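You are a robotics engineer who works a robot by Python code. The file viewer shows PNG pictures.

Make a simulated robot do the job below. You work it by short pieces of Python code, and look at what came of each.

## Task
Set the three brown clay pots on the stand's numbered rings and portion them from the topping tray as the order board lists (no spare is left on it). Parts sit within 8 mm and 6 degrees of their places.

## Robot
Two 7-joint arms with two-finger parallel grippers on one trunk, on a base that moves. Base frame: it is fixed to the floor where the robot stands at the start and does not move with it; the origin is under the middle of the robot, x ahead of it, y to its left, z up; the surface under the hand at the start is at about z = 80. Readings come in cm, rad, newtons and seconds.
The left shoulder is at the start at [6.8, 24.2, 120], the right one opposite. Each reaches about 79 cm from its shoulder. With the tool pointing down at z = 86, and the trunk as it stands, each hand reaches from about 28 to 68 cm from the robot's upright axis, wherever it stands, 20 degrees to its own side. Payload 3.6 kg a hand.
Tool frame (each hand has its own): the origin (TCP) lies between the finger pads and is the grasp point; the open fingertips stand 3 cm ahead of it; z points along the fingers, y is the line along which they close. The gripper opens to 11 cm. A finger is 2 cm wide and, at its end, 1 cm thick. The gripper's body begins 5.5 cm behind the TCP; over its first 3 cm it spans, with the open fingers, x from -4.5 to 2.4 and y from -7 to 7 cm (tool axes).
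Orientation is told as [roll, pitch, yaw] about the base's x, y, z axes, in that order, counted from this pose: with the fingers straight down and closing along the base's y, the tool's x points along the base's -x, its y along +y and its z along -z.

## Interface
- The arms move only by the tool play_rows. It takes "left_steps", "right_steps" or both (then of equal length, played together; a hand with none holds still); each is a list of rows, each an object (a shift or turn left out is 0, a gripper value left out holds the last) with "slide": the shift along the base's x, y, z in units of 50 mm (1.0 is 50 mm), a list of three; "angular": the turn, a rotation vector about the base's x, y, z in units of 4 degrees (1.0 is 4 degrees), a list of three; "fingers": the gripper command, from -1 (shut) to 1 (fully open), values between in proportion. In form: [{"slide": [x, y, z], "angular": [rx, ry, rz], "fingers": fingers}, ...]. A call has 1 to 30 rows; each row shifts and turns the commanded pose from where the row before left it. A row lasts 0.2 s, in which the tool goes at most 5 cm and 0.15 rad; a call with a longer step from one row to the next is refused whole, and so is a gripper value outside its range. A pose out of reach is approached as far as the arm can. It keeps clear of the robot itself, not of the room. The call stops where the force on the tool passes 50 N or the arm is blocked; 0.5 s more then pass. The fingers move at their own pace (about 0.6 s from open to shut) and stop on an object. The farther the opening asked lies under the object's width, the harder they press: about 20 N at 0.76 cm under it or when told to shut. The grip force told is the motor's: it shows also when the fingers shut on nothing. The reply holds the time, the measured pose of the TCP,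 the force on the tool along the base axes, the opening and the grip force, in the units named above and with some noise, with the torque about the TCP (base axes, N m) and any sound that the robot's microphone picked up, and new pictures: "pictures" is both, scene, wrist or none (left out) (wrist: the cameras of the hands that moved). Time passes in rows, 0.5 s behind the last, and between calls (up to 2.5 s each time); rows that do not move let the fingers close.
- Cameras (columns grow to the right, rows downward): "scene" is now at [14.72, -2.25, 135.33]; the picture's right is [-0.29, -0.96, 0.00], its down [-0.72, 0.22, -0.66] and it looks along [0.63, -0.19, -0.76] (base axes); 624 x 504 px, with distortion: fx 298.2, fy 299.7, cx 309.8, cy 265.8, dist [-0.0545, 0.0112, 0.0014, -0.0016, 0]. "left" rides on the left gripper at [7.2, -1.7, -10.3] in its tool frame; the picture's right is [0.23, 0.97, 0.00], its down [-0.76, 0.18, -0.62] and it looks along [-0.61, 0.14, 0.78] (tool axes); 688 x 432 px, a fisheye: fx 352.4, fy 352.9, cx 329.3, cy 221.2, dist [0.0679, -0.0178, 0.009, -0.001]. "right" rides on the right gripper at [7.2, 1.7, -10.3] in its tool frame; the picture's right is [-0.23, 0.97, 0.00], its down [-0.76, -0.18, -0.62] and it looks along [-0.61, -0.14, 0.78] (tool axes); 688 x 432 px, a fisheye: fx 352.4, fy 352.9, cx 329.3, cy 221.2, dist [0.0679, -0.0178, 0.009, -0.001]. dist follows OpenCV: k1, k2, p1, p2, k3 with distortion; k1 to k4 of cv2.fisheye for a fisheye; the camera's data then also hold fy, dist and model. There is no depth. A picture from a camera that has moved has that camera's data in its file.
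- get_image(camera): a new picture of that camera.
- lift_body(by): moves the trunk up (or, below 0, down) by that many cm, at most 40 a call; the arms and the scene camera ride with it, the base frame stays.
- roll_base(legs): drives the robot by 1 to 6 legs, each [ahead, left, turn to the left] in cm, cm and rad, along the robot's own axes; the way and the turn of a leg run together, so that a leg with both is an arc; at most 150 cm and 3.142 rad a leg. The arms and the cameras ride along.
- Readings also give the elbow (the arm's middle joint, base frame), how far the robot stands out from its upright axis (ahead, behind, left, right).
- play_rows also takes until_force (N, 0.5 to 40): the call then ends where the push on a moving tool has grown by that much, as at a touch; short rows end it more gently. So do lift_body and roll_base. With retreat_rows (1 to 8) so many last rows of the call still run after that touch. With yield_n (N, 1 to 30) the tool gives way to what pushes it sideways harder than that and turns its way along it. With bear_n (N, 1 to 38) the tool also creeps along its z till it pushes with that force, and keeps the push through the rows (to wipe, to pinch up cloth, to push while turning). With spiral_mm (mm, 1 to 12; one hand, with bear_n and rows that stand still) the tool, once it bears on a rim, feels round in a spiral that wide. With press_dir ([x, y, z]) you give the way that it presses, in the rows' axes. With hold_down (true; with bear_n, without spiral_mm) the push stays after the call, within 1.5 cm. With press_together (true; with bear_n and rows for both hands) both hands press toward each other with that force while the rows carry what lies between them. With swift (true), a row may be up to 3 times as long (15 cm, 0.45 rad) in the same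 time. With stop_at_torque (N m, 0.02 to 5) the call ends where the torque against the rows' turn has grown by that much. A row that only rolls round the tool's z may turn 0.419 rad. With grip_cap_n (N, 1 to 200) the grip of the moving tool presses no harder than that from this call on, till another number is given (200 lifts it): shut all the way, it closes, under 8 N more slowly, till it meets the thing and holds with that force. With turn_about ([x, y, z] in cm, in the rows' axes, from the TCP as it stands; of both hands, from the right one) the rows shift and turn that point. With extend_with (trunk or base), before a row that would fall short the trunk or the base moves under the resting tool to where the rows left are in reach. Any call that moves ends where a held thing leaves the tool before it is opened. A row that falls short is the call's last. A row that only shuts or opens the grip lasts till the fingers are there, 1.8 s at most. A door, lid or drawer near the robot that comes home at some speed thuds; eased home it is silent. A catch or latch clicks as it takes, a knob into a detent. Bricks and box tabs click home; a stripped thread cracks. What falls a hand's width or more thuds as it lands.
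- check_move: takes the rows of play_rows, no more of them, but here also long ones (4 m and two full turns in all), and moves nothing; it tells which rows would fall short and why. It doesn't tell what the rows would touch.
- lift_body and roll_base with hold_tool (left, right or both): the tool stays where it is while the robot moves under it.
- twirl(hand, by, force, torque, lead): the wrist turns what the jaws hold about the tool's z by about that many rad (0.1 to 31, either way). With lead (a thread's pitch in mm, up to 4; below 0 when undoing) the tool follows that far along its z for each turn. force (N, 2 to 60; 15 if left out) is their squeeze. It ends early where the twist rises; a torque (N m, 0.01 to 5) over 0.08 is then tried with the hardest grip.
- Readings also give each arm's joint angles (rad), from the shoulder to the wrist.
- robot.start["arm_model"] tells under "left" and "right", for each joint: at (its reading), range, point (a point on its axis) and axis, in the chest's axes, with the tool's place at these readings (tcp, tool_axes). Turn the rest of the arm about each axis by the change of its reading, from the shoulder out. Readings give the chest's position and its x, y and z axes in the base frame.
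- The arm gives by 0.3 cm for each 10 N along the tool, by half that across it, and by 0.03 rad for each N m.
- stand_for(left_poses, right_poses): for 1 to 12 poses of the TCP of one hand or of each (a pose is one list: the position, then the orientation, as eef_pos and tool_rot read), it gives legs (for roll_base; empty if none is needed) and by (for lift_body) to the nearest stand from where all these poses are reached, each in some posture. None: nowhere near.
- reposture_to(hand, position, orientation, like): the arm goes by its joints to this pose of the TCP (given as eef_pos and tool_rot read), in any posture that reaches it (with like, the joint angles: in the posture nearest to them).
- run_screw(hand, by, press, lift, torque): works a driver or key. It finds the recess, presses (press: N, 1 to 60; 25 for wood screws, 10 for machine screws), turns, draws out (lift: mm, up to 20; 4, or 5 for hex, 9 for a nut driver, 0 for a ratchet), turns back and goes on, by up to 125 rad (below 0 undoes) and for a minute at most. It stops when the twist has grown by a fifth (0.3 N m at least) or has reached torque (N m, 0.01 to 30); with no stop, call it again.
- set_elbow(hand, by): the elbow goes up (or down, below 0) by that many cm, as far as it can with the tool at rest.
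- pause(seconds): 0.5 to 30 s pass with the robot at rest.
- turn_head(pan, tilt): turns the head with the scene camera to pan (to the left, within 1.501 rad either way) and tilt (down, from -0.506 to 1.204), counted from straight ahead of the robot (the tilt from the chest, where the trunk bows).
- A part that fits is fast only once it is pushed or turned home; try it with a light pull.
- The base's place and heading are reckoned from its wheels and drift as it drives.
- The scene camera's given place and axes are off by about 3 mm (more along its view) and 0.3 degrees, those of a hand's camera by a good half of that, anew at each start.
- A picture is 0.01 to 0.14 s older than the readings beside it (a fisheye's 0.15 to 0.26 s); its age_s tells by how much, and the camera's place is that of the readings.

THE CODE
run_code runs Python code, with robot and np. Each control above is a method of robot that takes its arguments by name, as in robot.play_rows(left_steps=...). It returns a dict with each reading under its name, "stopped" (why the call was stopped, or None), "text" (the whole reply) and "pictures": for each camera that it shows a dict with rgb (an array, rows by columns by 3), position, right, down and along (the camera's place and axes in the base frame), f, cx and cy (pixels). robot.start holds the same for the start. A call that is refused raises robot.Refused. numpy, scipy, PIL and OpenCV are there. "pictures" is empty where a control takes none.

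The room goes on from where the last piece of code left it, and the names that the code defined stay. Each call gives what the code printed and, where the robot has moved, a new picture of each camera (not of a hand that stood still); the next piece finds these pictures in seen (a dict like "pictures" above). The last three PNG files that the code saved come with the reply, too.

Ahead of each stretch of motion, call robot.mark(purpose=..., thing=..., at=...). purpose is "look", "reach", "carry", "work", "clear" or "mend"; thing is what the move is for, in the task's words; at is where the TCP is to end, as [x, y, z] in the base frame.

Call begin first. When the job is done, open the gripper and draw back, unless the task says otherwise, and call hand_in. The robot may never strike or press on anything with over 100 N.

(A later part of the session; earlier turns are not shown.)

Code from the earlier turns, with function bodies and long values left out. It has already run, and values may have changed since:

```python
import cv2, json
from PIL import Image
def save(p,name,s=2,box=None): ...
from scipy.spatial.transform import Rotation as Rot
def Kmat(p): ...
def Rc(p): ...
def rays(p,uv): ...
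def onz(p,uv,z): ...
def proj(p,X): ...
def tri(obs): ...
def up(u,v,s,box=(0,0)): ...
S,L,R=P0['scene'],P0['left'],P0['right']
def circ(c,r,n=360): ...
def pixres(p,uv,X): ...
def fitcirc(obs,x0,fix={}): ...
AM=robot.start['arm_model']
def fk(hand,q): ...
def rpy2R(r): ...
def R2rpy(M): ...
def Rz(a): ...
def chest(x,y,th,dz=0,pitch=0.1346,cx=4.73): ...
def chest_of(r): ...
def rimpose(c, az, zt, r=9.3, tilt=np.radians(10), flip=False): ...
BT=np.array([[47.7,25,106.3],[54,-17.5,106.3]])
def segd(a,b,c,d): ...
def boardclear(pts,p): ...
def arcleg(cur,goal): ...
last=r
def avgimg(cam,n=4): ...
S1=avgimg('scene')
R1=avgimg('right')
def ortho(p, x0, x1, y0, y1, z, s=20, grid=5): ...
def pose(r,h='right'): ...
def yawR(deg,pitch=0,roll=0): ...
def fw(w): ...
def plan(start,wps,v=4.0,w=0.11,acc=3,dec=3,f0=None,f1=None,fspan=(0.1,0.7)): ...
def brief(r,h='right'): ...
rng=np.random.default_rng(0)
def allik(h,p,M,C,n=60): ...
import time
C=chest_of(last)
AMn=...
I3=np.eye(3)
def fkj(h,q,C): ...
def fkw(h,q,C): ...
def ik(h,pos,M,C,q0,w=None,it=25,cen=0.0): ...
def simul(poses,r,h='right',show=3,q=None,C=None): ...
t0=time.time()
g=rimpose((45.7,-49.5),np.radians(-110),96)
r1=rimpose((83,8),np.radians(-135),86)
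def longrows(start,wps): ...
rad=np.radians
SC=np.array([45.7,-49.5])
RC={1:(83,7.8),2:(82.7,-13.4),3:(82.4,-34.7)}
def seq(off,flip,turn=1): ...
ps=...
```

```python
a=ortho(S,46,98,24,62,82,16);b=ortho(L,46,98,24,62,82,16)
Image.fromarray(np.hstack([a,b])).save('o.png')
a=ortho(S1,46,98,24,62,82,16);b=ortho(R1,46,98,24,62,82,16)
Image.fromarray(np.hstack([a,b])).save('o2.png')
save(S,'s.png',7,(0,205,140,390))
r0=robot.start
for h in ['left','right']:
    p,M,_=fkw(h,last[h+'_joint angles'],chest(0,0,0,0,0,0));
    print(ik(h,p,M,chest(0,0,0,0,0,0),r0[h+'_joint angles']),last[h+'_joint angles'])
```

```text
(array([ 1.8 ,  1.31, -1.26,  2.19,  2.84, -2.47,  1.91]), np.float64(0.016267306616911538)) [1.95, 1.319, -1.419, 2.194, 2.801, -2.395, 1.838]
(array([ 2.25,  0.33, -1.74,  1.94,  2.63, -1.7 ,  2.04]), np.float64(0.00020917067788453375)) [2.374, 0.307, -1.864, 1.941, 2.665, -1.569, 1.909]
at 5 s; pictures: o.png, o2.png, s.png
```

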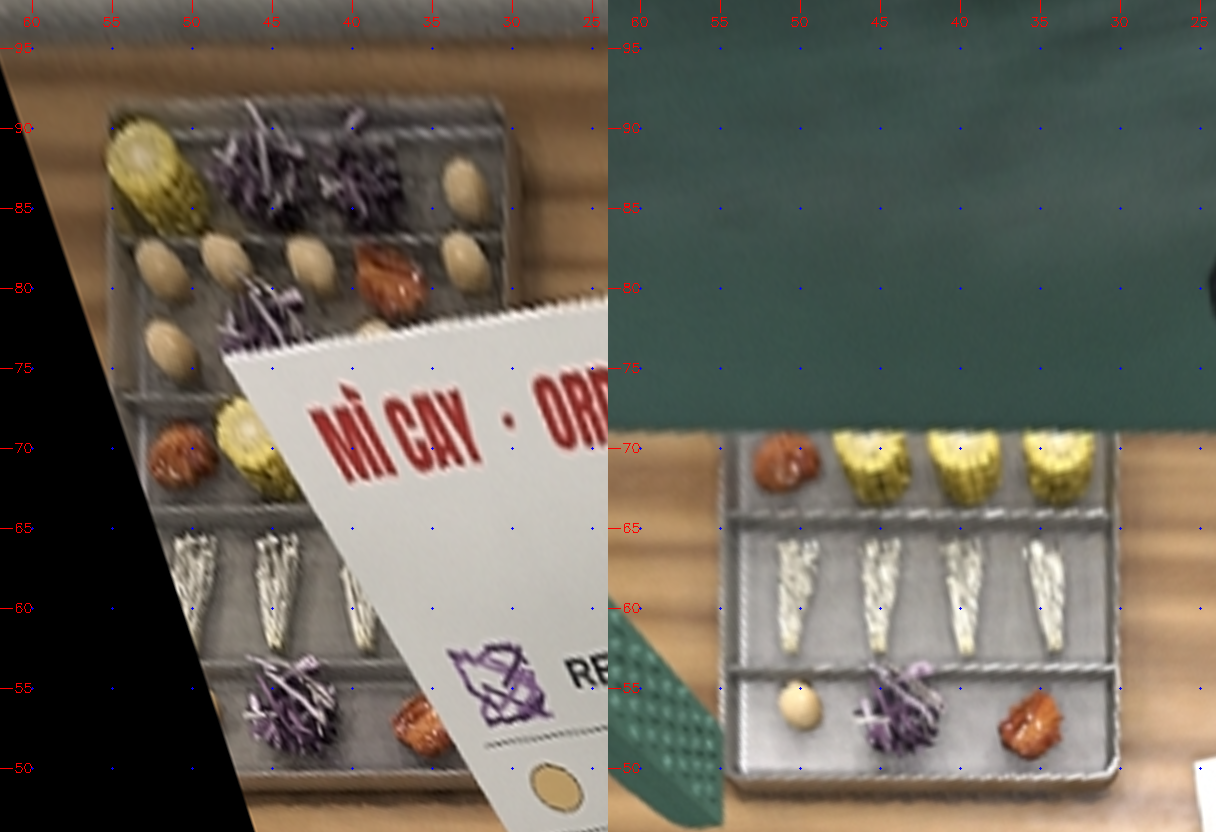

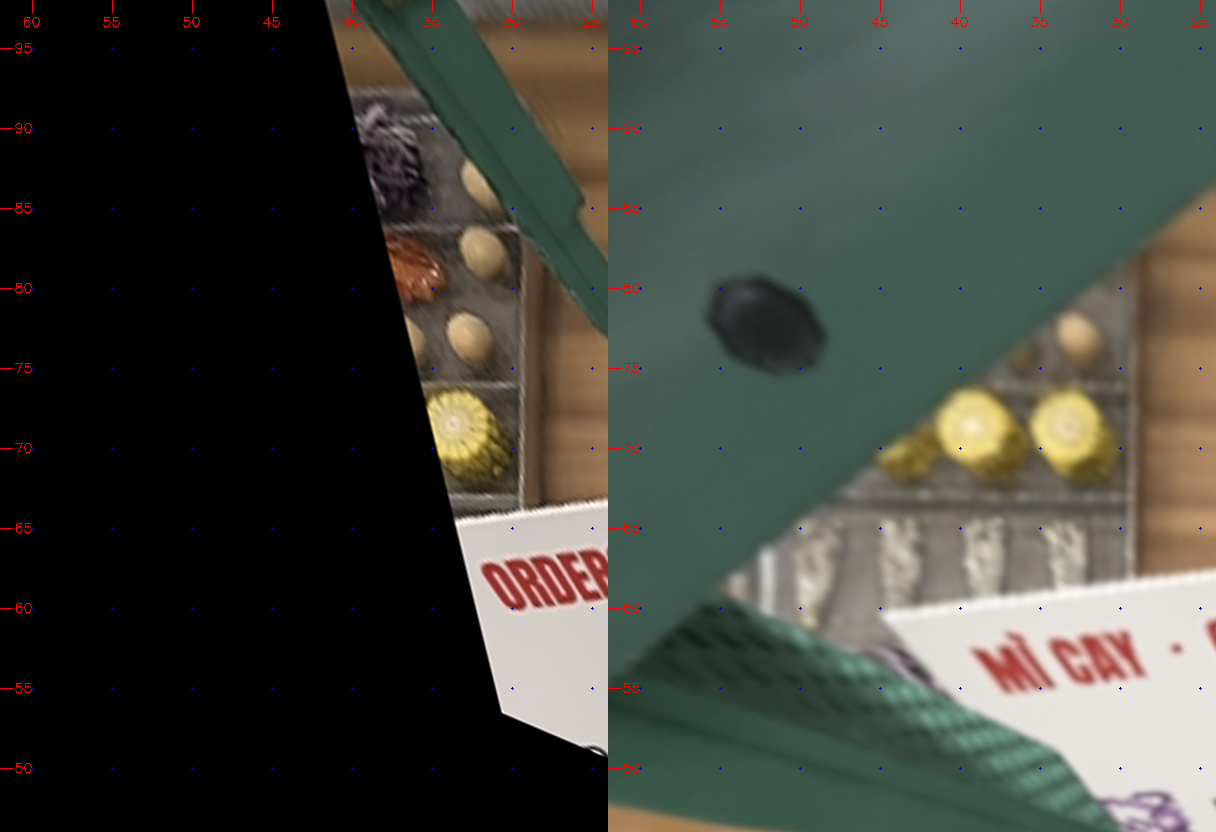

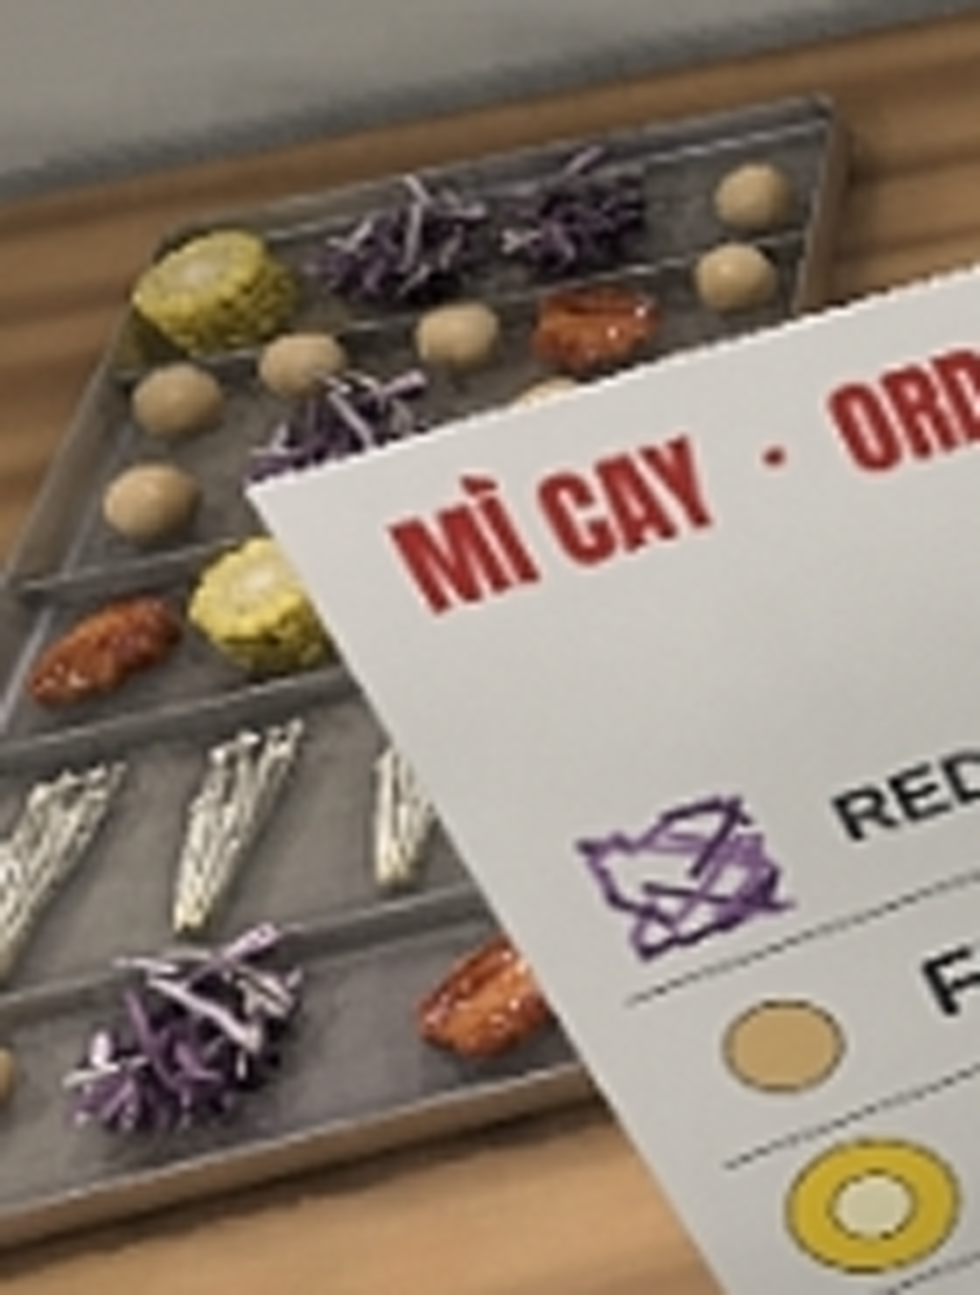

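```python
b=np.array(last['robot x, y, heading'])
def world(legs,b=b):
    x=np.array(b,float)
    for a,l,t in legs:
        if abs(t)>1e-6 and (abs(a)+abs(l))>0:
            A=np.array([[np.sin(t),-(1-np.cos(t))],[1-np.cos(t),np.sin(t)]])/t;d=A@[a,l]
        else: d=np.array([a,l])
        x[:2]+=Rz(x[2])[:2,:2]@d;x[2]+=t
    return np.r_[x[:2],np.degrees(x[2])]
for x in [90,94,97,100,103]:
  for y in [-20,10]:
    for h in ['right','left']:
        r=robot.stand_for(**{h+'_poses':[[x,y,92,0,0,0]]}); print(h,x,y,None if r['legs'] is None else world(r['legs']),r['by'])
for x in [78,81,84,87]:
    r=robot.stand_for(right_poses=[[x,-24,90,0,0,0]],left_poses=[[x,24,90,0,0,0]]); print('both',x,None if r['legs'] is None else world(r['legs']),r['by'])
```

```text
right 90 -20 [20.37 -8.   38.9 ] -10.0
left 90 -20 [ 19.24 -18.55 -51.11] -10.0
right 90 10 [20.37 -8.   68.93] -10.0
left 90 10 [ 20.37  -8.   -51.11] -10.0
right 94 -20 [20.37 -8.   53.92] -10.0
left 94 -20 [ 19.24 -18.55 -51.11] -10.0
right 94 10 [20.37 -8.   68.93] -10.0
left 94 10 [ 20.37  -8.   -51.11] -10.0
right 97 -20 [20.37 -8.   53.92] -10.0
left 97 -20 [ 19.24 -18.55 -51.11] -10.0
right 97 10 [20.37 -8.   68.93] -10.0
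left 97 10 [ 20.37  -8.   -51.11] -10.0
right 100 -20 [20.37 -8.   53.92] -10.0
left 100 -20 None None
right 100 10 [21.49  2.55 98.89] -10.0
left 100 10 [ 20.37  -8.   -51.11] -10.0
right 103 -20 None None
left 103 -20 None None
right 103 10 None None
left 103 10 None None
both 78 [21.49  2.55  8.88] -10.0
both 81 [21.49  2.55  8.88] -10.0
both 84 None None
both 87 None None
at 5 s; pictures: scene
```

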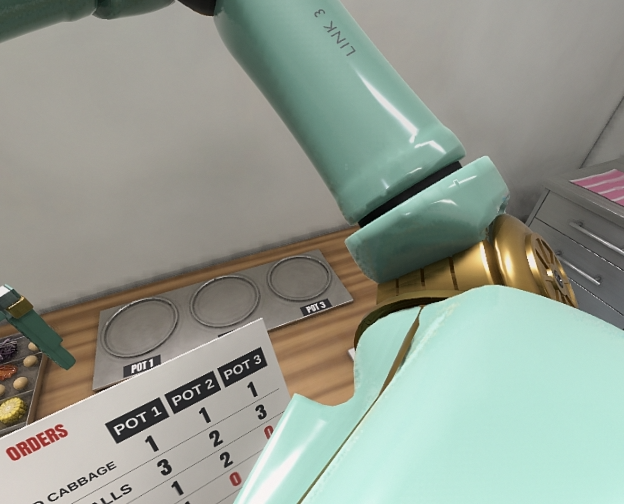

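```python
def chestz(x,y,th,dz):  # from the two heights seen so far
    return chest(x,y,rad(th),dz,0.1346-0.0076*dz,4.73-0.267*dz)
def margin(h,q): rg=AMn[h]['rg'];return np.minimum(q-rg[:,0],rg[:,1]-q)
def evalpath(h,poses,C,q,verbose=0):
    out=[]
    for i,(p,M) in enumerate(poses):
        q0=q;q,e=ik(h,p,M,C,q);pp,_,pts=fkw(h,q,C);m=margin(h,q)
        out.append((e,m.min(),m.argmin()+1,boardclear(pts,pp),np.abs(q-q0).max() if i else 0,q[3]))
        if verbose and i%verbose==0: print(i,p,round(e,1),q,pts[3],round(out[-1][3],1))
    o=np.array(out);k=o[:,1].argmin()
    return 'err %.1f margin %.2f (j%d@%d) clr %.1f@%d dq %.2f minq4 %.2f'%(o[:,0].max(),o[k,1],o[k,2],k,o[:,3].min(),o[:,3].argmin(),o[:,4].max(),o[:,5].min())
def potseq(off):
    wp=[]
    for k,(ear,z) in enumerate([(25,96),(3,90.5),(-20,85)]):
        g=rimpose(SC,rad(ear+off),z);pl=rimpose(RC[k+1],rad(off),85.5);mid=rimpose((72,-42),rad(off),max(z+3,93))
        if k: wp+=[(mid[0]+[0,0,7],mid[1])]
        wp+=[(g[0]+[0,0,9],g[1]),g,(g[0]+[0,0,4],g[1]),mid,(pl[0]+[0,0,6],pl[1]),pl,(pl[0]+[0,0,10],pl[1])]
    return wp
qL=np.array(last['left_joint angles'])
for st in [(16,-14,-45,6),(16,-20,-45,6),(15,-20,-35,6),(15,-15,-55,6),(16,-25,-40,6),(16,-20,-45,0)]:
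  for off in [145,130]:
    C=chestz(*st);p,M,_=fkw('left',qL,C);rows,ps=plan((p,M),potseq(off))
    print(st,off,evalpath('left',ps,C,qL))
C=chestz(16,-20,-45,6);p,M,_=fkw('left',qL,C);rows,ps=plan((p,M),potseq(135));evalpath('left',ps,C,qL,7)
```

```text
(16, -14, -45, 6) 145 err 25.2 margin 0.02 (j2@54) clr 0.9@40 dq 0.43 minq4 1.48
(16, -14, -45, 6) 130 err 0.0 margin 0.06 (j5@0) clr 0.3@104 dq 0.37 minq4 1.43
(16, -20, -45, 6) 145 err 22.1 margin 0.02 (j2@55) clr 0.9@39 dq 0.47 minq4 1.56
(16, -20, -45, 6) 130 err 19.7 margin 0.02 (j2@94) clr 0.3@34 dq 0.27 minq4 1.40
(15, -20, -35, 6) 145 err 0.0 margin 0.06 (j5@0) clr 0.3@105 dq 0.45 minq4 1.37
(15, -20, -35, 6) 130 err 0.0 margin 0.06 (j5@0) clr 0.2@34 dq 0.23 minq4 1.30
(15, -15, -55, 6) 145 err 20.3 margin 0.02 (j2@54) clr 8.6@18 dq 0.55 minq4 1.63
(15, -15, -55, 6) 130 err 17.8 margin 0.02 (j2@93) clr 0.5@40 dq 0.56 minq4 1.45
(16, -25, -40, 6) 145 err 21.4 margin 0.02 (j2@56) clr 1.4@39 dq 0.43 minq4 1.42
(16, -25, -40, 6) 130 err 0.0 margin 0.06 (j5@0) clr 0.1@69 dq 0.32 minq4 1.23
(16, -20, -45, 0) 145 err 0.0 margin 0.02 (j6@82) clr 0.3@47 dq 0.66 minq4 1.71
(16, -20, -45, 0) 130 err 0.0 margin 0.02 (j6@41) clr 0.2@66 dq 0.62 minq4 1.54
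0 [ 63.37 -20.   119.99] 0.0 [ 1.95  1.32 -1.42  2.19  2.8  -2.4   1.84] [ 64.59   7.29 129.51] 16.8
7 [ 46.64 -36.67 116.85] 0.0 [ 1.79  0.52 -1.35  2.19  2.59 -2.25  2.02] [ 65.83 -17.08 130.45] 22.0
14 [ 36.96 -46.32 101.53] 0.0 [ 1.27  0.05 -1.43  1.92  2.04 -2.46  1.58] [ 56.41 -27.95 114.54] 12.3
21 [ 53.8  -41.46  99.57] 0.0 [ 0.96  0.47 -1.03  2.02  1.87 -2.51  0.8 ] [ 61.53 -14.35 108.66] 6.6
28 [ 70.37 -21.73  98.08] 0.0 [ 0.29  0.98 -0.19  2.09  1.73 -2.16 -0.28] [ 59.3    7.12 109.19] 7.4
35 [75.29  5.57 95.29] 0.0 [-0.5   0.78  0.9   1.85  1.74 -2.06 -1.23] [ 46.23  17.21 107.92] 2.2
42 [76.27 13.   96.61] 0.0 [-0.51  0.77  1.08  1.68  1.79 -2.16 -1.42] [ 45.96  17.56 108.25] 2.6
49 [ 72.15 -14.35  99.79] 0.0 [-0.17  1.25  0.21  2.12  1.77 -1.84 -0.53] [ 57.98  14.31 116.32] 12.5
56 [ 60.51 -38.02 100.46] 0.0 [ 0.92  0.66 -0.89  2.02  1.83 -2.36  0.35] [ 63.44  -8.81 109.92] 8.7
63 [ 38.79 -43.28  94.03] 0.0 [ 0.93  0.2  -1.37  2.01  1.66 -2.42  0.99] [ 55.86 -20.84 105.85] 2.5
70 [ 58.66 -38.53  93.86] 0.0 [ 0.77  0.6  -0.92  1.97  1.55 -2.2   0.21] [ 60.91  -8.36 106.27] 5.2
77 [ 73.51 -16.89  92.8 ] 0.0 [ 0.23  1.3  -0.44  1.96  1.56 -1.5  -0.62] [ 60.5   11.76 117.07] 13.7
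84 [75.93 -7.71 96.46] 0.0 [-0.11  1.93 -0.5   1.95  1.81 -0.74 -1.05] [ 60.78  11.41 134.97] 22.0
91 [ 67.03 -33.71  99.95] 0.0 [-0.91  2.47  0.53  1.96  1.83 -0.86 -0.24] [ 65.62  -9.53 137.64] 19.4
98 [ 41.82 -41.06  94.31] 15.8 [-1.13  2.55  0.95  2.28  1.43 -1.14  0.45] [ 66.11 -13.95 133.77] 19.6
105 [ 54.97 -38.41  92.48] 8.1 [-1.13  2.55  0.75  2.06  1.45 -0.96  0.25] [ 66.3  -13.69 133.29] 18.4
112 [ 75.82 -28.12  87.47] 2.5 [-1.13  2.55  0.23  1.6   1.94 -0.36 -0.76] [ 66.75 -12.59 132.37] 20.5
at 5 s; pictures: none, as the robot has not moved
```

```python
LOG=[]
def rec(r,tag=''):
    global last
    last=r;LOG.append((tag,{k:v for k,v in r.items() if k!='pictures'}));return r
rec(last,'stand1')
rows,ps=plan(pose(last),[((57,-4,117),yawR(39)),((66,-20,113),yawR(39))],v=4.2)
print(len(rows),robot.check_move(right_steps=rows)['text'])
qs=simul(ps,last)
robot.mark(purpose='reach',thing='top clay pot',at=[66,-20,113])
r=rec(robot.play_rows(right_steps=rows),'r1');brief(r)
```

```text
11 every row is in reach
0 [ 43.27   6.39 120.88] e 0.0 [ 2.37  0.31 -1.86  1.94  2.66 -1.57  1.91] elb [ 56.2  -18.93 145.47] clr 16.2 dq 0
3 [ 50.08   2.29 119.14] e 0.0 [ 2.34  0.53 -1.94  2.02  2.58 -1.61  1.8 ] elb [ 59.59 -24.63 143.06] clr 12.9 dq 0.11
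6 [ 58.6   -5.97 116.41] e 0.0 [ 2.32  0.88 -2.04  2.1   2.48 -1.72  1.62] elb [ 61.72 -34.6  138.39] clr 11.9 dq 0.12
9 [ 64.59 -16.27 113.81] e 0.0 [ 2.35  1.26 -2.13  2.14  2.41 -1.9   1.42] elb [ 59.59 -44.78 132.4 ] clr 13.0 dq 0.13
11 [ 66. -20. 113.] e 0.0 [ 2.38  1.4  -2.14  2.14  2.39 -1.99  1.36] elb [ 57.99 -47.75 129.99] clr 14.0 dq 0.09
t 8.6 stop None pos [ 65.89 -20.09 113.04] rpy [ 0.06  0.   39.02] F [1.2, -1.3, -0.7] T [0.0, -0.01, 0.01] w 11.02 g 0.1 
   q [2.344, 1.403, -2.107, 2.136, 2.396, -1.998, 1.368] elb [57.79, -47.87, 129.71] chest [16.78, -10.93, 126.23]
   > right joints allow a turn about the tool's z of: [1.745, -4.363]
at 9 s; pictures: scene, right
```

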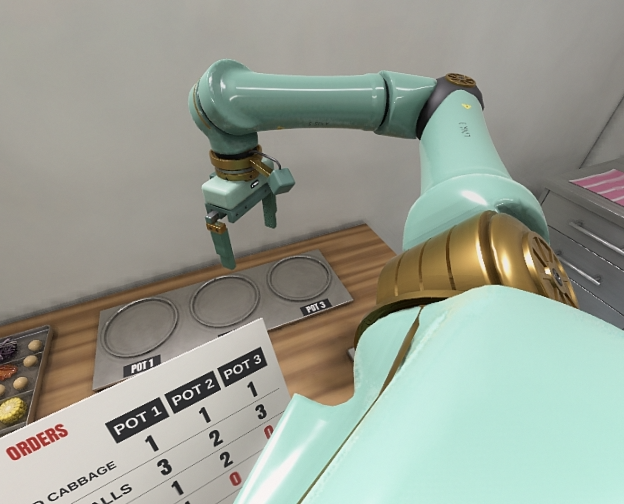

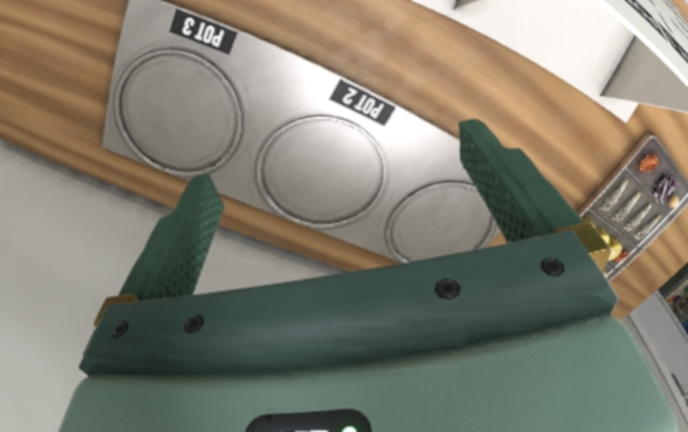

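```python
S2=avgimg('scene');R2=avgimg('right')
save(R2,'r.png',3,(80,0,520,290))
Image.fromarray(np.vstack([ortho(R2,64,98,-50,25,81,16),ortho(S2,64,98,-50,25,81,16)])).save('o.png')
print(R2['position'])
```

```text
[ 59.31 -23.43 123.21]
at 9 s; pictures: r.png, o.png
```

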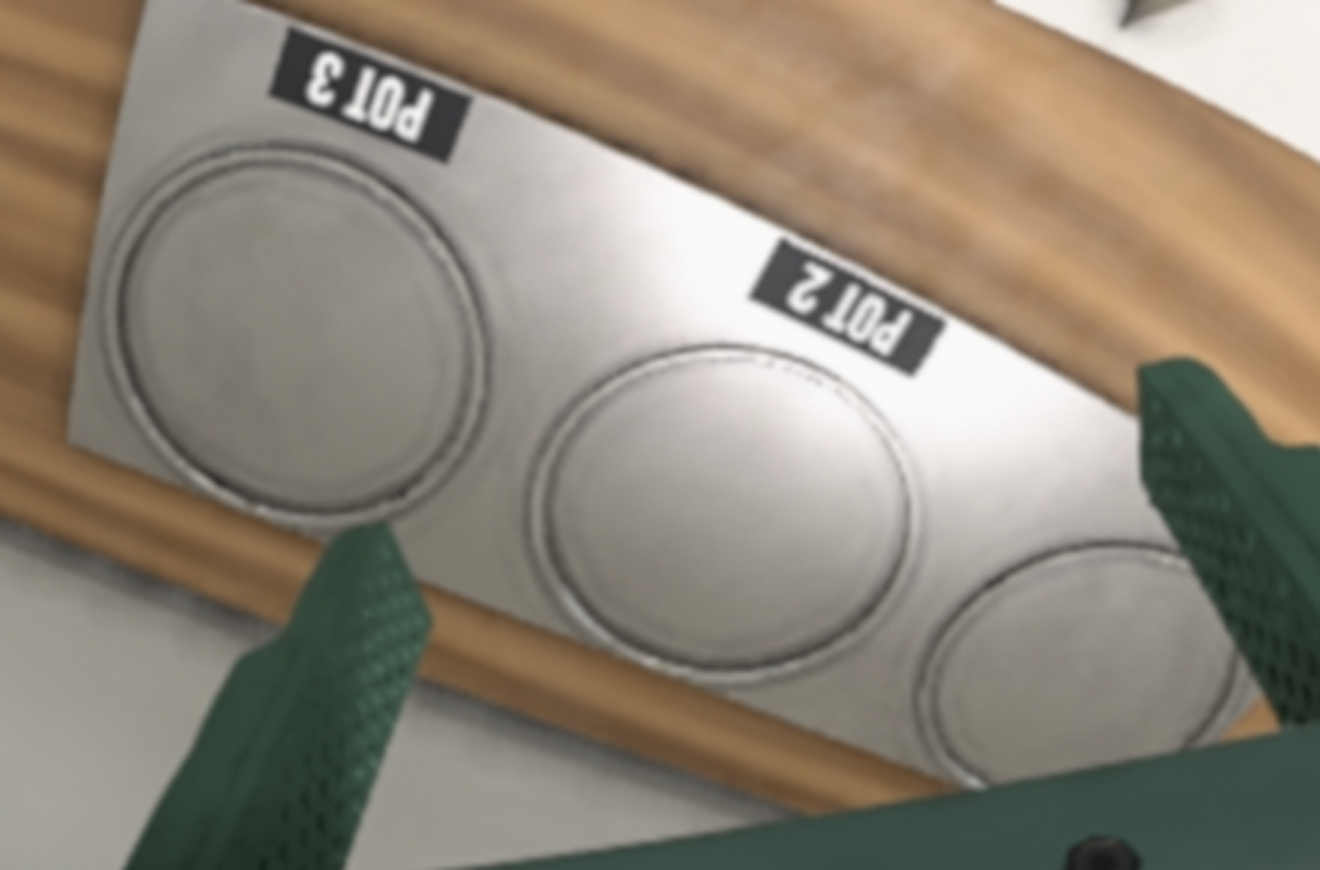

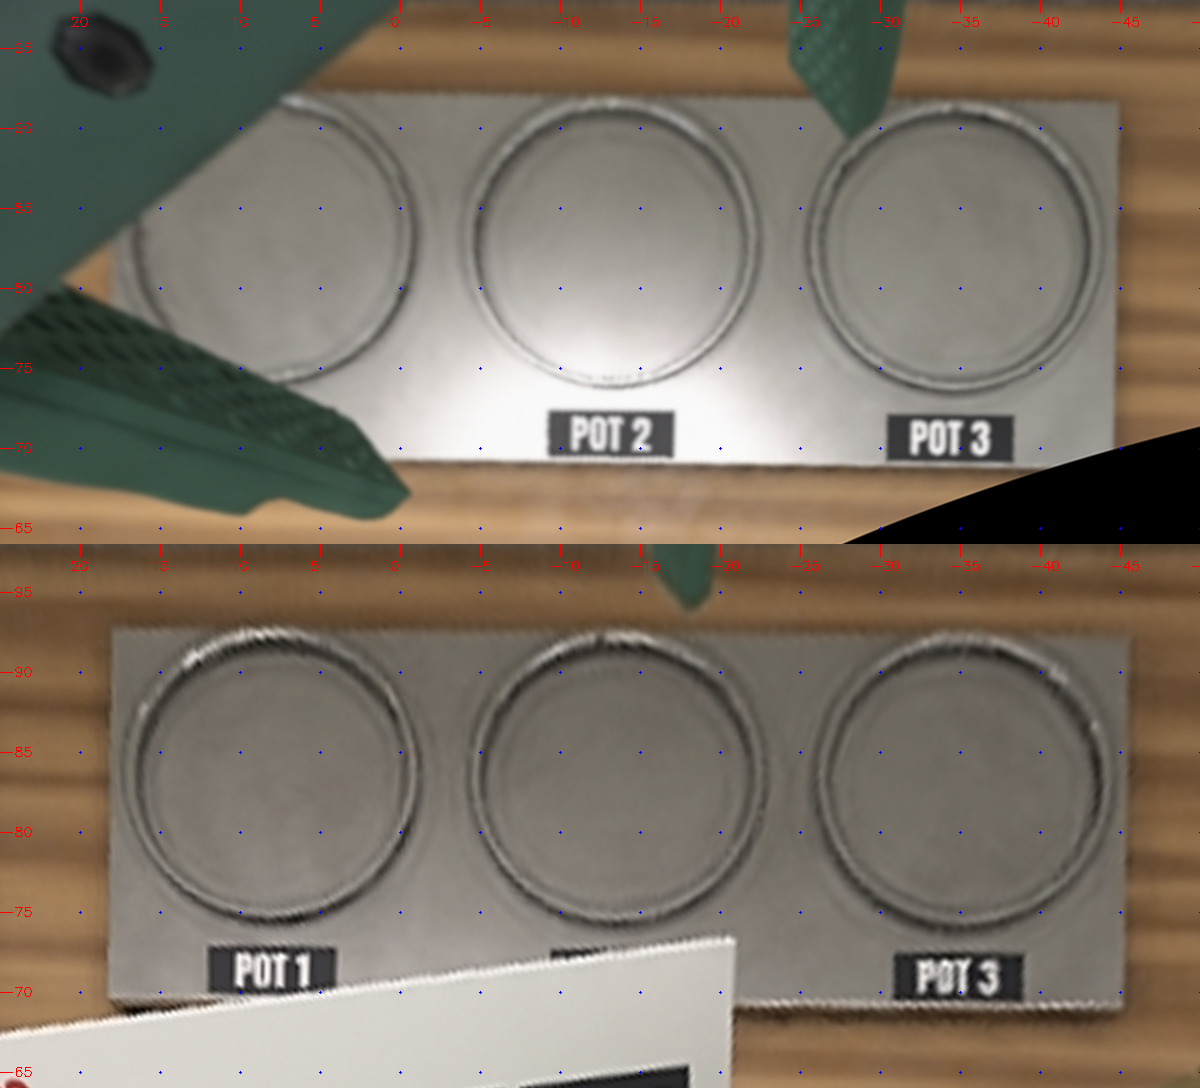

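```python
RC={1:np.array([82.9,7.85]),2:np.array([82.65,-13.33]),3:np.array([82.4,-34.5])}
def ptseg(P,a,b):
    d=b-a;t=np.clip((P-a)@d/(d@d),0,1);return np.linalg.norm(P-a-t[:,None]*d,axis=1)
BB=np.array([[32.4,22.4,80],[38.6,-19.2,80]])
tt=np.linspace(0,1,8)[:,None]
def boardclear(pts,p):
    P=np.vstack([pts[1]+(pts[3]-pts[1])*tt,pts[3]+(pts[5]-pts[3])*tt,pts[5]+(p-pts[5])*tt[:5]])
    return min(ptseg(P,*BT).min(),ptseg(P,BT[0],BB[0]).min(),ptseg(P,BT[1],BB[1]).min())
def runpath(h,poses,C,q,stop=True):
    mm=9;cl=99;dq=0;Q=[];el=999
    for i,(p,M) in enumerate(poses):
        q0=q;q,e=ik(h,p,M,C,q,it=12);Q.append(q)
        if e>0.3 and stop: return None
        pp,_,pts=fkw(h,q,C);mm=min(mm,margin(h,q).min());cl=min(cl,boardclear(pts,pp));el=min(el,pts[3][2])
        if i: dq=max(dq,np.abs(q-q0).max())
    return dict(m=mm,cl=cl,dq=dq,Q=Q,el=el)
def starts(h,p,M,C,n=40):
    rg=AMn[h]['rg'];out=[]
    for i in range(n):
        q,e=ik(h,p,M,C,rng.uniform(rg[:,0]+.2,rg[:,1]-.2),it=30)
        if e<0.1 and margin(h,q).min()>0.08 and all(np.abs(q-o).max()>0.15 for o in out): out.append(q)
    return out
def score(o): return min(o['m']/0.3,(o['cl']-6)/8,0.5/max(o['dq'],1e-3)-.7,(o['el']-100)/10)
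def best(h,poses,C,n=40):
    res=[runpath(h,poses,C,q) for q in starts(h,*poses[0],C,n)];res=[o for o in res if o]
    return max(res,key=score) if res else None
def show(o): return 'none' if o is None else 'sc %.2f m %.2f cl %.1f dq %.2f q0 %s q1 %s'%(score(o),o['m'],o['cl'],o['dq'],o['Q'][0],o['Q'][-1])
def carry(k,ring,off,off2=None,flip=False):
    ear,z=[(25,96),(3,90.5),(-20,85)][k];off2=off if off2 is None else off2
    g=rimpose(SC,rad(ear+off),z,flip=flip);pl=rimpose(RC[ring],rad(off2),85.5,flip=flip);mid=rimpose((72,-44),rad((ear+off+off2)/2),max(z+3,93),flip=flip)
    return plan((g[0]+[0,0,7],g[1]),[g,(g[0]+[0,0,4],g[1]),mid,(pl[0]+[0,0,6],pl[1]),pl],v=5,w=.15,acc=1,dec=1)[1]
t0=time.time()
for st in [(16,-14,-45,6),(17,-12,-55,6),(17,-10,-35,6)]:
    C=chestz(*st)
    for k,ring in [(0,1),(1,2),(2,3)]:
        print('left',st,k,show(best('left',carry(k,ring,135),C)))
print(time.time()-t0)
```

```text
left (16, -14, -45, 6) 0 sc 0.79 m 0.24 cl 15.5 dq 0.23 q0 [ 1.82 -0.1  -1.86  1.65  2.05 -1.62  1.1 ] q1 [ 1.66  1.81 -2.33  1.57  1.83 -0.74 -1.67]
left (16, -14, -45, 6) 1 sc 0.36 m 0.11 cl 13.4 dq 0.18 q0 [ 1.54  0.07 -1.77  1.81 -2.44  1.73  2.88] q1 [ 1.47  1.38 -2.1   1.74 -2.09  0.84  1.87]
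left (16, -14, -45, 6) 2 sc 0.61 m 0.37 cl 10.9 dq 0.11 q0 [ 1.51  0.19 -1.92  1.85 -2.43  1.45  2.59] q1 [ 1.41  0.81 -1.91  1.4  -2.09  1.05  2.01]
left (17, -12, -55, 6) 0 sc 0.52 m 0.33 cl 10.2 dq 0.38 q0 [ 1.38  0.07 -1.42  1.72  2.03 -2.33  1.48] q1 [ 0.85  1.88 -1.96  1.66  2.23 -0.29 -2.05]
left (17, -12, -55, 6) 1 sc -0.56 m 0.34 cl 1.5 dq 0.49 q0 [ 1.01  0.17 -1.24  1.88  1.8  -2.52  1.09] q1 [-0.55  1.06  0.28  1.86  1.38 -1.36 -0.87]
left (17, -12, -55, 6) 2 sc 1.04 m 0.31 cl 16.2 dq 0.15 q0 [ 1.71  0.23 -2.14  1.93  1.53 -1.22  0.43] q1 [ 1.61  0.98 -2.25  1.57  1.57 -0.86 -0.42]
left (17, -10, -35, 6) 0 none
left (17, -10, -35, 6) 1 sc 0.39 m 0.17 cl 9.1 dq 0.14 q0 [ 1.39 -0.22 -1.63  1.44 -2.59  1.86  2.54] q1 [ 1.11  1.05 -1.53  1.61 -2.28  1.17  1.73]
left (17, -10, -35, 6) 2 sc 0.65 m 0.19 cl 12.4 dq 0.13 q0 [ 1.64 -0.18 -2.06  1.51 -2.07  1.2   2.5 ] q1 [ 1.49  0.36 -2.1   1.05 -1.78  0.98  1.89]
3.251661539077759
at 9 s; pictures: none, as the robot has not moved
```

```python
t0=time.time()
for st in [(14.5,-12.7,39,6),(18,-5,25,6),(18,0,15,6),(18,-8,15,0)]:
    C=chestz(*st)
    for k,ring in [(0,1),(1,2),(2,3)]:
        print('right',st,k,show(best('right',carry(k,ring,-130),C,50)))
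print(time.time()-t0)
```

```text
right (14.5, -12.7, 39, 6) 0 sc 0.33 m 0.10 cl 13.9 dq 0.22 q0 [ 2.14  1.01  1.48  2.11 -1.27 -1.57 -1.68] q1 [ 1.65 -0.26  2.45  1.15 -1.61 -0.8   0.73]
right (14.5, -12.7, 39, 6) 1 sc 0.92 m 0.28 cl 14.4 dq 0.21 q0 [ 1.55  1.09  1.99  2.18 -0.84 -1.81 -1.41] q1 [ 1.63 -0.06  2.29  1.57 -1.04 -1.04 -0.01]
right (14.5, -12.7, 39, 6) 2 sc 0.34 m 0.10 cl 23.0 dq 0.19 q0 [2.21 1.31 1.73 2.24 1.5  1.31 0.88] q1 [1.78 0.63 2.46 1.45 1.24 0.86 2.25]
right (18, -5, 25, 6) 0 sc -0.62 m 0.02 cl 1.0 dq 0.43 q0 [ 1.08  0.75  1.81  1.96 -0.11 -2.77 -0.83] q1 [ 0.72 -0.36  0.48  1.22  0.16 -1.87  1.45]
right (18, -5, 25, 6) 1 sc 0.68 m 0.20 cl 15.5 dq 0.16 q0 [2.12 0.99 1.72 2.04 1.13 1.35 0.87] q1 [ 1.68 -0.17  2.36  1.54  1.49  0.97  2.51]
right (18, -5, 25, 6) 2 sc 0.82 m 0.25 cl 15.6 dq 0.20 q0 [1.69 1.03 2.11 2.11 1.41 1.49 0.99] q1 [1.48 0.26 2.14 1.34 1.43 1.32 2.16]
right (18, 0, 15, 6) 0 sc 0.68 m 0.20 cl 13.2 dq 0.16 q0 [ 1.7   2.36 -1.71  1.8   2.25 -1.78  0.5 ] q1 [ 1.47  0.32 -2.04  1.08  1.89 -0.99  2.02]
right (18, 0, 15, 6) 1 sc 0.38 m 0.29 cl 13.1 dq 0.23 q0 [-0.86  0.52  1.33  1.9   2.06 -2.23  1.02] q1 [ 0.58  0.58 -0.38  1.36  1.32 -1.82  1.72]
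right (18, 0, 15, 6) 2 sc 0.96 m 0.29 cl 26.4 dq 0.18 q0 [ 0.9   2.23 -2.03  2.   -1.18  0.36 -2.7 ] q1 [ 0.8   1.11 -1.    1.06 -1.99  1.27 -2.72]
right (18, -8, 15, 0) 0 sc 0.20 m 0.06 cl 12.7 dq 0.18 q0 [ 1.83  2.48 -1.52  2.13  2.44 -2.1   0.91] q1 [ 1.61  0.19 -1.98  1.08  1.95 -1.15  2.19]
right (18, -8, 15, 0) 1 sc 0.09 m 0.03 cl 14.2 dq 0.18 q0 [ 2.35  0.6   1.67  2.26 -1.44 -1.24 -1.49] q1 [ 1.94 -0.36  2.52  1.55 -1.45 -0.88  0.09]
right (18, -8, 15, 0) 2 sc 0.47 m 0.14 cl 28.2 dq 0.23 q0 [ 0.52  2.39 -1.81  2.37  2.21 -0.07  0.54] q1 [-0.99  2.26  0.17  1.46  2.56 -0.59  0.99]
6.0724639892578125
at 9 s; pictures: none, as the robot has not moved
```

```python
def famstarts(h,p,M,C,n=10,base=None):
    out=[]
    for i in range(n):
        q0=np.array([rng.uniform(0.3,2.6),rng.uniform(0.5,2.3),rng.uniform(-2.3,-0.8),2,rng.uniform(1.4,2.5),-rng.uniform(.8,2.3),rng.uniform(-2,2)])
        q,e=ik(h,p,M,C,q0,it=30)
        if e<0.1 and margin(h,q).min()>0.08 and q[2]<0 and q[5]<0 and all(np.abs(q-o).max()>0.1 for o in out): out.append(q)
    return out
def bestf(h,poses,C,n=12):
    res=[runpath(h,poses,C,q) for q in famstarts(h,*poses[0],C,n)];res=[o for o in res if o]
    return max(res,key=score) if res else None
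t0=time.time()
paths={(k,off):carry(k,k+1,off) for k in range(3) for off in (-145,-125,145)}
for y0 in (-3,3,9):
  for th in (0,8,16,24):
    C=chestz(17.5,y0,th,6);s=''
    for k in range(3):
        for off in (-145,-125,145):
            o=bestf('right',paths[k,off],C);s+=' %5.2f'%(score(o) if o else -9)
        s+=' |'
    print(y0,th,s)
print(time.time()-t0)
```

```text
-3 0  -9.00 -9.00 -9.00 |  1.02  1.18 -9.00 |  0.95  1.32 -9.00 |
-3 8   0.57  0.39 -9.00 |  1.02  1.32 -9.00 |  0.92  1.44 -9.00 |
-3 16   0.31  0.64 -9.00 |  0.61  0.87 -9.00 |  0.83  1.19 -9.00 |
-3 24  -9.00 -9.00 -9.00 | -9.00  0.32 -9.00 |  0.39  0.37 -9.00 |
3 0   0.27  0.12 -9.00 |  0.92  1.04 -9.00 |  1.40 -9.00 -9.00 |
3 8   0.56  0.54 -9.00 |  0.99  1.26 -9.00 |  1.29  1.36 -9.00 |
3 16   0.44  0.71 -9.00 |  0.63  0.92 -9.00 |  0.95  1.03 -9.00 |
3 24  -9.00  0.44 -9.00 | -9.00  0.40 -9.00 |  0.44  0.56  0.08 |
9 0   0.36  0.37 -9.00 |  0.75  0.81 -9.00 |  0.55 -9.00 -9.00 |
9 8   0.72  0.84 -9.00 |  0.85  1.08 -9.00 |  1.51 -9.00 -9.00 |
9 16   0.48  0.55 -9.00 |  0.87  1.13 -9.00 |  0.64  0.67 -9.00 |
9 24  -0.04  0.79 -9.00 |  0.49  0.72 -9.00 |  0.35  0.45 -9.00 |
13.815613985061646
at 9 s; pictures: none, as the robot has not moved
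```

```python
qR=np.array(last['right_joint angles'])
def potseq(offs,rings=(1,2,3)):
    wp=[]
    for k,(ear,z) in enumerate([(25,96),(3,90.5),(-20,85)]):
        off=offs[k];g=rimpose(SC,rad(ear+off),z);pl=rimpose(RC[rings[k]],rad(off),85.5);mid=rimpose((70,-44),rad(off+ear/2),max(z+3,93))
        if k: wp+=[(mid[0]+[0,0,6],mid[1])]
        else: wp+=[((56,-46,108),yawR(0))]
        wp+=[(g[0]+[0,0,8],g[1]),g,(g[0]+[0,0,4],g[1]),mid,(pl[0]+[0,0,6],pl[1]),pl,(pl[0]+[0,0,8],pl[1])]
    return wp
for st in [(17.5,5,10,6),(17.5,7,12,6),(17.5,3,12,6),(18,8,8,6),(18,3,8,6),(18,0,12,6)]:
  for offs in [(-130,-125,-125),(-140,-125,-115)]:
    C=chestz(*st);p,M,_=fkw('right',qR,C);rows,ps=plan((p,M),potseq(offs),v=3)
    print(st,offs,evalpath('right',ps,C,qR))
C=chestz(17.5,5,10,6);p,M,_=fkw('right',qR,C);rows,ps=plan((p,M),potseq((-130,-125,-125)),v=3);evalpath('right',ps,C,qR,6)
```

```text
(17.5, 5, 10, 6) (-130, -125, -125) err 9.7 margin 0.02 (j3@24) clr 15.5@47 dq 0.95 minq4 0.57
(17.5, 5, 10, 6) (-140, -125, -115) err 11.8 margin 0.02 (j4@146) clr 13.0@146 dq 1.04 minq4 0.05
(17.5, 7, 12, 6) (-130, -125, -125) err 10.4 margin 0.02 (j3@26) clr 16.0@48 dq 1.02 minq4 0.48
(17.5, 7, 12, 6) (-140, -125, -115) err 11.6 margin 0.02 (j3@27) clr 16.1@49 dq 1.06 minq4 0.20
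(17.5, 3, 12, 6) (-130, -125, -125) err 10.7 margin 0.02 (j3@25) clr 15.9@47 dq 0.95 minq4 0.77
(17.5, 3, 12, 6) (-140, -125, -115) err 11.1 margin 0.02 (j3@26) clr 15.4@47 dq 0.96 minq4 0.42
(18, 8, 8, 6) (-130, -125, -125) err 11.6 margin 0.02 (j3@24) clr 14.5@146 dq 1.03 minq4 0.10
(18, 8, 8, 6) (-140, -125, -115) err 10.4 margin 0.02 (j4@145) clr 14.9@145 dq 1.06 minq4 0.05
(18, 3, 8, 6) (-130, -125, -125) err 11.7 margin 0.02 (j3@23) clr 15.1@46 dq 0.94 minq4 0.68
(18, 3, 8, 6) (-140, -125, -115) err 10.1 margin 0.02 (j3@24) clr 14.6@46 dq 0.95 minq4 0.22
(18, 0, 12, 6) (-130, -125, -125) err 10.5 margin 0.02 (j3@24) clr 15.6@46 dq 0.91 minq4 0.94
(18, 0, 12, 6) (-140, -125, -115) err 10.8 margin 0.02 (j3@25) clr 15.3@46 dq 0.90 minq4 0.72
0 [ 59.23 -26.25 113.01] 0.0 [ 2.34  1.4  -2.11  2.14  2.4  -2.    1.37] [ 38.75 -46.63 129.74] 18.0
6 [ 57.51 -40.65 109.47] 0.0 [ 2.37  1.77 -2.1   1.96  2.31 -2.23  1.14] [ 30.37 -48.87 122.6 ] 26.0
12 [ 48.03 -54.9  106.18] 0.0 [ 2.36  2.12 -1.88  1.7   2.31 -2.46  0.89] [ 21.67 -47.35 116.44] 33.5
18 [ 43.29 -58.48  99.37] 0.0 [ 2.54  2.3  -1.93  1.54  2.14 -2.49  0.73] [ 20.17 -44.61 110.93] 33.5
24 [ 60.07 -54.79  99.4 ] 0.0 [ 2.59  1.76 -2.55  1.27  2.15 -1.74  0.71] [ 31.47 -48.53 121.17] 33.1
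30 [ 70.15 -41.56  98.17] 0.0 [ 2.15  1.28 -2.55  1.36  2.32 -1.19  0.91] [ 42.15 -45.06 128.88] 29.6
36 [ 73.7  -24.    96.98] 0.0 [ 2.06  0.9  -2.55  1.54  2.23 -0.92  1.35] [ 50.4  -37.62 131.77] 20.4
42 [76.14 -6.36 94.8 ] 0.0 [ 1.94  0.4  -2.54  1.39  2.35 -0.77  1.63] [ 57.   -23.47 131.79] 19.9
48 [76.92  0.73 89.29] 0.0 [ 1.76  0.17 -2.54  1.13  2.42 -0.74  1.69] [ 57.97 -16.21 126.63] 17.3
54 [ 75.3  -12.05  97.12] 0.0 [ 2.02  0.58 -2.54  1.51  2.28 -0.81  1.62] [ 55.14 -28.86 133.36] 20.3
60 [ 72.36 -29.69  98.63] 0.0 [ 2.13  1.07 -2.55  1.56  2.21 -1.03  1.33] [ 46.76 -41.42 131.35] 22.0
66 [ 67.73 -46.99  99.41] 0.0 [ 2.24  1.41 -2.55  1.32  2.3  -1.32  0.91] [ 38.68 -46.85 127.64] 32.5
72 [ 53.12 -55.34  99.32] 0.0 [ 2.71  2.14 -2.22  1.51  2.01 -2.24  1.06] [ 25.69 -46.03 112.17] 32.9
78 [ 40.77 -57.39  93.14] 0.0 [ 2.65  2.5  -1.95  1.59  1.88 -2.37  0.81] [ 18.54 -40.59 105.97] 33.3
84 [ 52.   -55.5   94.11] 0.0 [ 2.89  2.31 -2.25  1.47  1.82 -2.3   0.96] [ 26.31 -42.95 107.16] 31.5
90 [ 67.76 -48.37  93.29] 0.0 [ 1.97  1.31 -2.55  1.17  2.44 -1.09  0.65] [ 41.62 -45.49 126.68] 31.4
96 [ 74.38 -31.73  92.78] 0.0 [ 1.92  0.97 -2.55  1.33  2.36 -0.89  1.05] [ 49.64 -39.13 128.6 ] 24.1
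102 [ 77.32 -20.95  86.14] 0.0 [ 1.7   0.63 -2.54  1.16  2.45 -0.71  1.11] [ 55.47 -30.26 124.75] 17.2
108 [ 74.43 -30.17  96.97] 0.0 [ 2.05  1.   -2.55  1.43  2.29 -0.97  1.27] [ 48.67 -39.78 130.76] 23.9
114 [ 67.29 -46.51  98.79] 0.0 [ 2.26  1.45 -2.55  1.38  2.21 -1.29  1.1 ] [ 37.78 -47.23 127.11] 32.5
120 [ 51.54 -53.19  97.84] 0.0 [ 2.7   2.28 -2.18  1.67  1.93 -2.24  1.38] [ 23.28 -44.26 109.37] 32.9
126 [ 38.08 -54.83  89.92] 0.0 [ 2.29  2.55 -2.07  1.73  1.76 -1.78  1.  ] [ 11.45 -40.57 110.62] 33.5
132 [ 46.25 -53.78  91.85] 0.0 [ 2.61  2.45 -2.14  1.68  1.77 -2.08  1.17] [ 18.88 -41.45 106.84] 33.3
138 [ 63.83 -50.45  93.  ] 9.4 [ 2.95  2.03 -2.55  1.41  1.8  -1.76  1.18] [ 30.52 -46.35 113.39] 32.0
144 [ 77.07 -42.12  89.48] 0.0 [ 1.6   0.89 -2.46  0.72  2.84 -1.08  0.56] [ 51.24 -37.1  122.53] 24.3
at 9 s; pictures: none, as the robot has not moved
```

```python
for st in [(17.5,5,10,6),(17.5,7,12,6),(18,3,12,6),(18,8,8,6),(18,6,16,6)]:
  for offs in [(-130,-125,-130)]:
    C=chestz(*st);wp=potseq(offs)[1:];rows,ps=plan(wp[0],wp[1:],v=4,acc=1,dec=1)
    res=[runpath('right',ps,C,q) for q in famstarts('right',*ps[0],C,30)];res=sorted([o for o in res if o],key=score,reverse=True)
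    print(st,offs)
    for o in res[:2]: print('   ',show(o),round(o['el']))
    for k in range(3): print('   ',k,show(bestf('right',carry(k,k+1,offs[k]),C,25)))
```

```text
(17.5, 5, 10, 6) (-130, -125, -130)
    sc 0.30 m 0.27 cl 8.4 dq 0.16 q0 [ 1.23  2.13 -1.56  1.57  2.42 -1.49  0.2 ] q1 [ 1.6   1.08 -2.05  0.95  2.37 -1.21  0.94] 115
    sc 0.10 m 0.31 cl 6.8 dq 0.16 q0 [ 1.07  2.14 -1.52  1.57  2.49 -1.38  0.12] q1 [ 1.42  1.1  -1.71  0.95  2.21 -1.31  1.01] 113
    0 sc 0.85 m 0.26 cl 13.4 dq 0.18 q0 [ 1.88  2.16 -1.76  1.57  2.25 -1.94  0.49] q1 [ 1.56  0.24 -2.27  1.02  2.13 -0.86  1.79]
    1 sc 1.25 m 0.39 cl 16.0 dq 0.18 q0 [ 1.38  2.17 -1.83  1.65  2.25 -1.25  0.4 ] q1 [ 1.4   0.79 -1.9   1.14  1.98 -1.02  1.37]
    2 sc 1.46 m 0.44 cl 22.2 dq 0.18 q0 [ 0.97  2.13 -1.92  1.81  2.26 -0.57  0.6 ] q1 [ 1.04  0.93 -1.2   0.67  1.99 -1.32  0.87]
(17.5, 7, 12, 6) (-130, -125, -130)
    sc 0.40 m 0.20 cl 9.2 dq 0.18 q0 [ 1.26  2.15 -1.61  1.46  2.46 -1.52  0.13] q1 [ 1.69  1.1  -2.27  0.9   2.53 -1.16  0.81] 115
    sc 0.23 m 0.27 cl 7.9 dq 0.18 q0 [ 1.14  2.15 -1.58  1.46  2.51 -1.44  0.06] q1 [ 1.53  1.15 -1.94  0.9   2.35 -1.25  0.89] 114
    0 sc 0.89 m 0.27 cl 14.1 dq 0.18 q0 [ 1.85  2.18 -1.74  1.46  2.26 -1.94  0.4 ] q1 [ 1.58  0.36 -2.26  1.12  2.06 -0.83  1.83]
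    1 sc 1.22 m 0.37 cl 15.9 dq 0.18 q0 [ 1.45  2.2  -1.87  1.54  2.28 -1.31  0.34] q1 [ 1.46  0.86 -2.02  1.17  2.05 -0.94  1.3 ]
    2 sc 1.19 m 0.36 cl 20.6 dq 0.20 q0 [ 1.14  2.18 -2.02  1.72  2.28 -0.69  0.56] q1 [ 1.1   0.98 -1.42  0.6   2.19 -1.25  0.76]
(18, 3, 12, 6) (-130, -125, -130)
    sc 0.38 m 0.11 cl 10.1 dq 0.16 q0 [ 1.35  2.23 -1.62  1.67  2.36 -1.53  0.28] q1 [ 1.82  1.11 -2.4   1.1   2.44 -1.05  0.94] 116
    sc 0.37 m 0.19 cl 9.0 dq 0.14 q0 [ 1.24  2.23 -1.6   1.67  2.4  -1.44  0.22] q1 [ 1.65  1.16 -2.08  1.1   2.29 -1.16  1.03] 114
    0 sc 0.96 m 0.31 cl 13.7 dq 0.17 q0 [ 1.83  2.25 -1.73  1.67  2.25 -1.91  0.51] q1 [ 1.53  0.28 -2.19  1.07  2.02 -0.9   1.91]
    1 sc 1.23 m 0.37 cl 15.8 dq 0.15 q0 [ 0.93  2.2  -1.75  1.74  2.46 -0.89  0.15] q1 [ 1.04  0.84 -1.28  1.23  1.68 -1.31  1.54]
    2 sc 1.23 m 0.37 cl 24.7 dq 0.18 q0 [ 1.01  2.2  -1.99  1.89  2.16 -0.53  0.66] q1 [ 1.01  1.04 -1.26  0.88  1.99 -1.24  0.99]
(18, 8, 8, 6) (-130, -125, -130)
    sc 0.32 m 0.23 cl 8.6 dq 0.27 q0 [ 1.23  2.05 -1.54  1.43  2.45 -1.55  0.15] q1 [ 1.6   1.   -2.12  0.79  2.51 -1.23  0.8 ] 115
    sc 0.09 m 0.03 cl 10.2 dq 0.27 q0 [ 1.39  2.05 -1.59  1.43  2.4  -1.65  0.22] q1 [ 1.75  0.92 -2.54  0.79  2.82 -1.12  0.66] 117
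    0 sc 0.91 m 0.27 cl 13.5 dq 0.19 q0 [ 1.85  2.07 -1.77  1.42  2.27 -1.91  0.38] q1 [ 1.56  0.28 -2.27  1.06  2.12 -0.85  1.76]
    1 sc 1.15 m 0.41 cl 15.2 dq 0.19 q0 [ 1.48  2.1  -1.85  1.51  2.27 -1.35  0.37] q1 [ 1.47  0.76 -2.06  1.09  2.12 -0.95  1.24]
    2 sc 0.92 m 0.32 cl 18.1 dq 0.31 q0 [ 1.48  2.19 -2.05  1.69  2.06 -0.99  0.8 ] q1 [ 1.25  0.8  -1.83  0.37  2.54 -1.25  0.6 ]
(18, 6, 16, 6) (-130, -125, -130)
    sc 0.31 m 0.17 cl 8.5 dq 0.14 q0 [ 1.14  2.26 -1.67  1.51  2.53 -1.38  0.  ] q1 [ 1.56  1.3  -1.96  1.06  2.29 -1.21  0.95] 113
    sc 0.30 m 0.09 cl 10.1 dq 0.20 q0 [ 1.27  2.27 -1.67  1.51  2.47 -1.48  0.09] q1 [ 1.83  1.25 -2.39  1.06  2.45 -1.1   0.85] 115
    0 sc 0.87 m 0.26 cl 14.8 dq 0.16 q0 [ 1.8   2.3  -1.71  1.51  2.27 -1.92  0.37] q1 [ 1.56  0.48 -2.19  1.24  1.9  -0.87  1.97]
    1 sc 1.07 m 0.32 cl 16.1 dq 0.16 q0 [ 1.11  2.24 -1.89  1.58  2.51 -1.02  0.07] q1 [ 1.14  1.02 -1.51  1.29  1.79 -1.14  1.46]
    2 sc 0.98 m 0.30 cl 22.3 dq 0.18 q0 [ 1.03  2.22 -2.09  1.74  2.48 -0.55  0.33] q1 [ 0.88  1.14 -1.13  0.83  2.05 -1.25  0.87]
at 9 s; pictures: none, as the robot has not moved
```

```python
leg=arcleg(last['robot x, y, heading'],[17.5,4,rad(13)]);print(leg)
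robot.mark(purpose='reach',thing='top clay pot',at=[60.5,-25,113])
r=rec(robot.roll_base(legs=[leg]),'stand2');brief(r);print(r['robot x, y, heading'])
```

```text
[10.07504745074376, 13.829484833165688, -0.4511071972407372]
t 10.9 stop None pos [ 61.15 -24.67 113.12] rpy [-0.06 -0.11 13.87] F [-1.0, 0.4, 0.0] T [0.0, -0.03, -0.01] w 11.02 g 0.1 
   q [2.344, 1.401, -2.107, 2.136, 2.396, -1.998, 1.368] elb [41.85, -46.2, 129.7] chest [20.42, 4.47, 126.31]
[16.95, 4.0, 0.239]
at 11 s; pictures: scene, right, left
```

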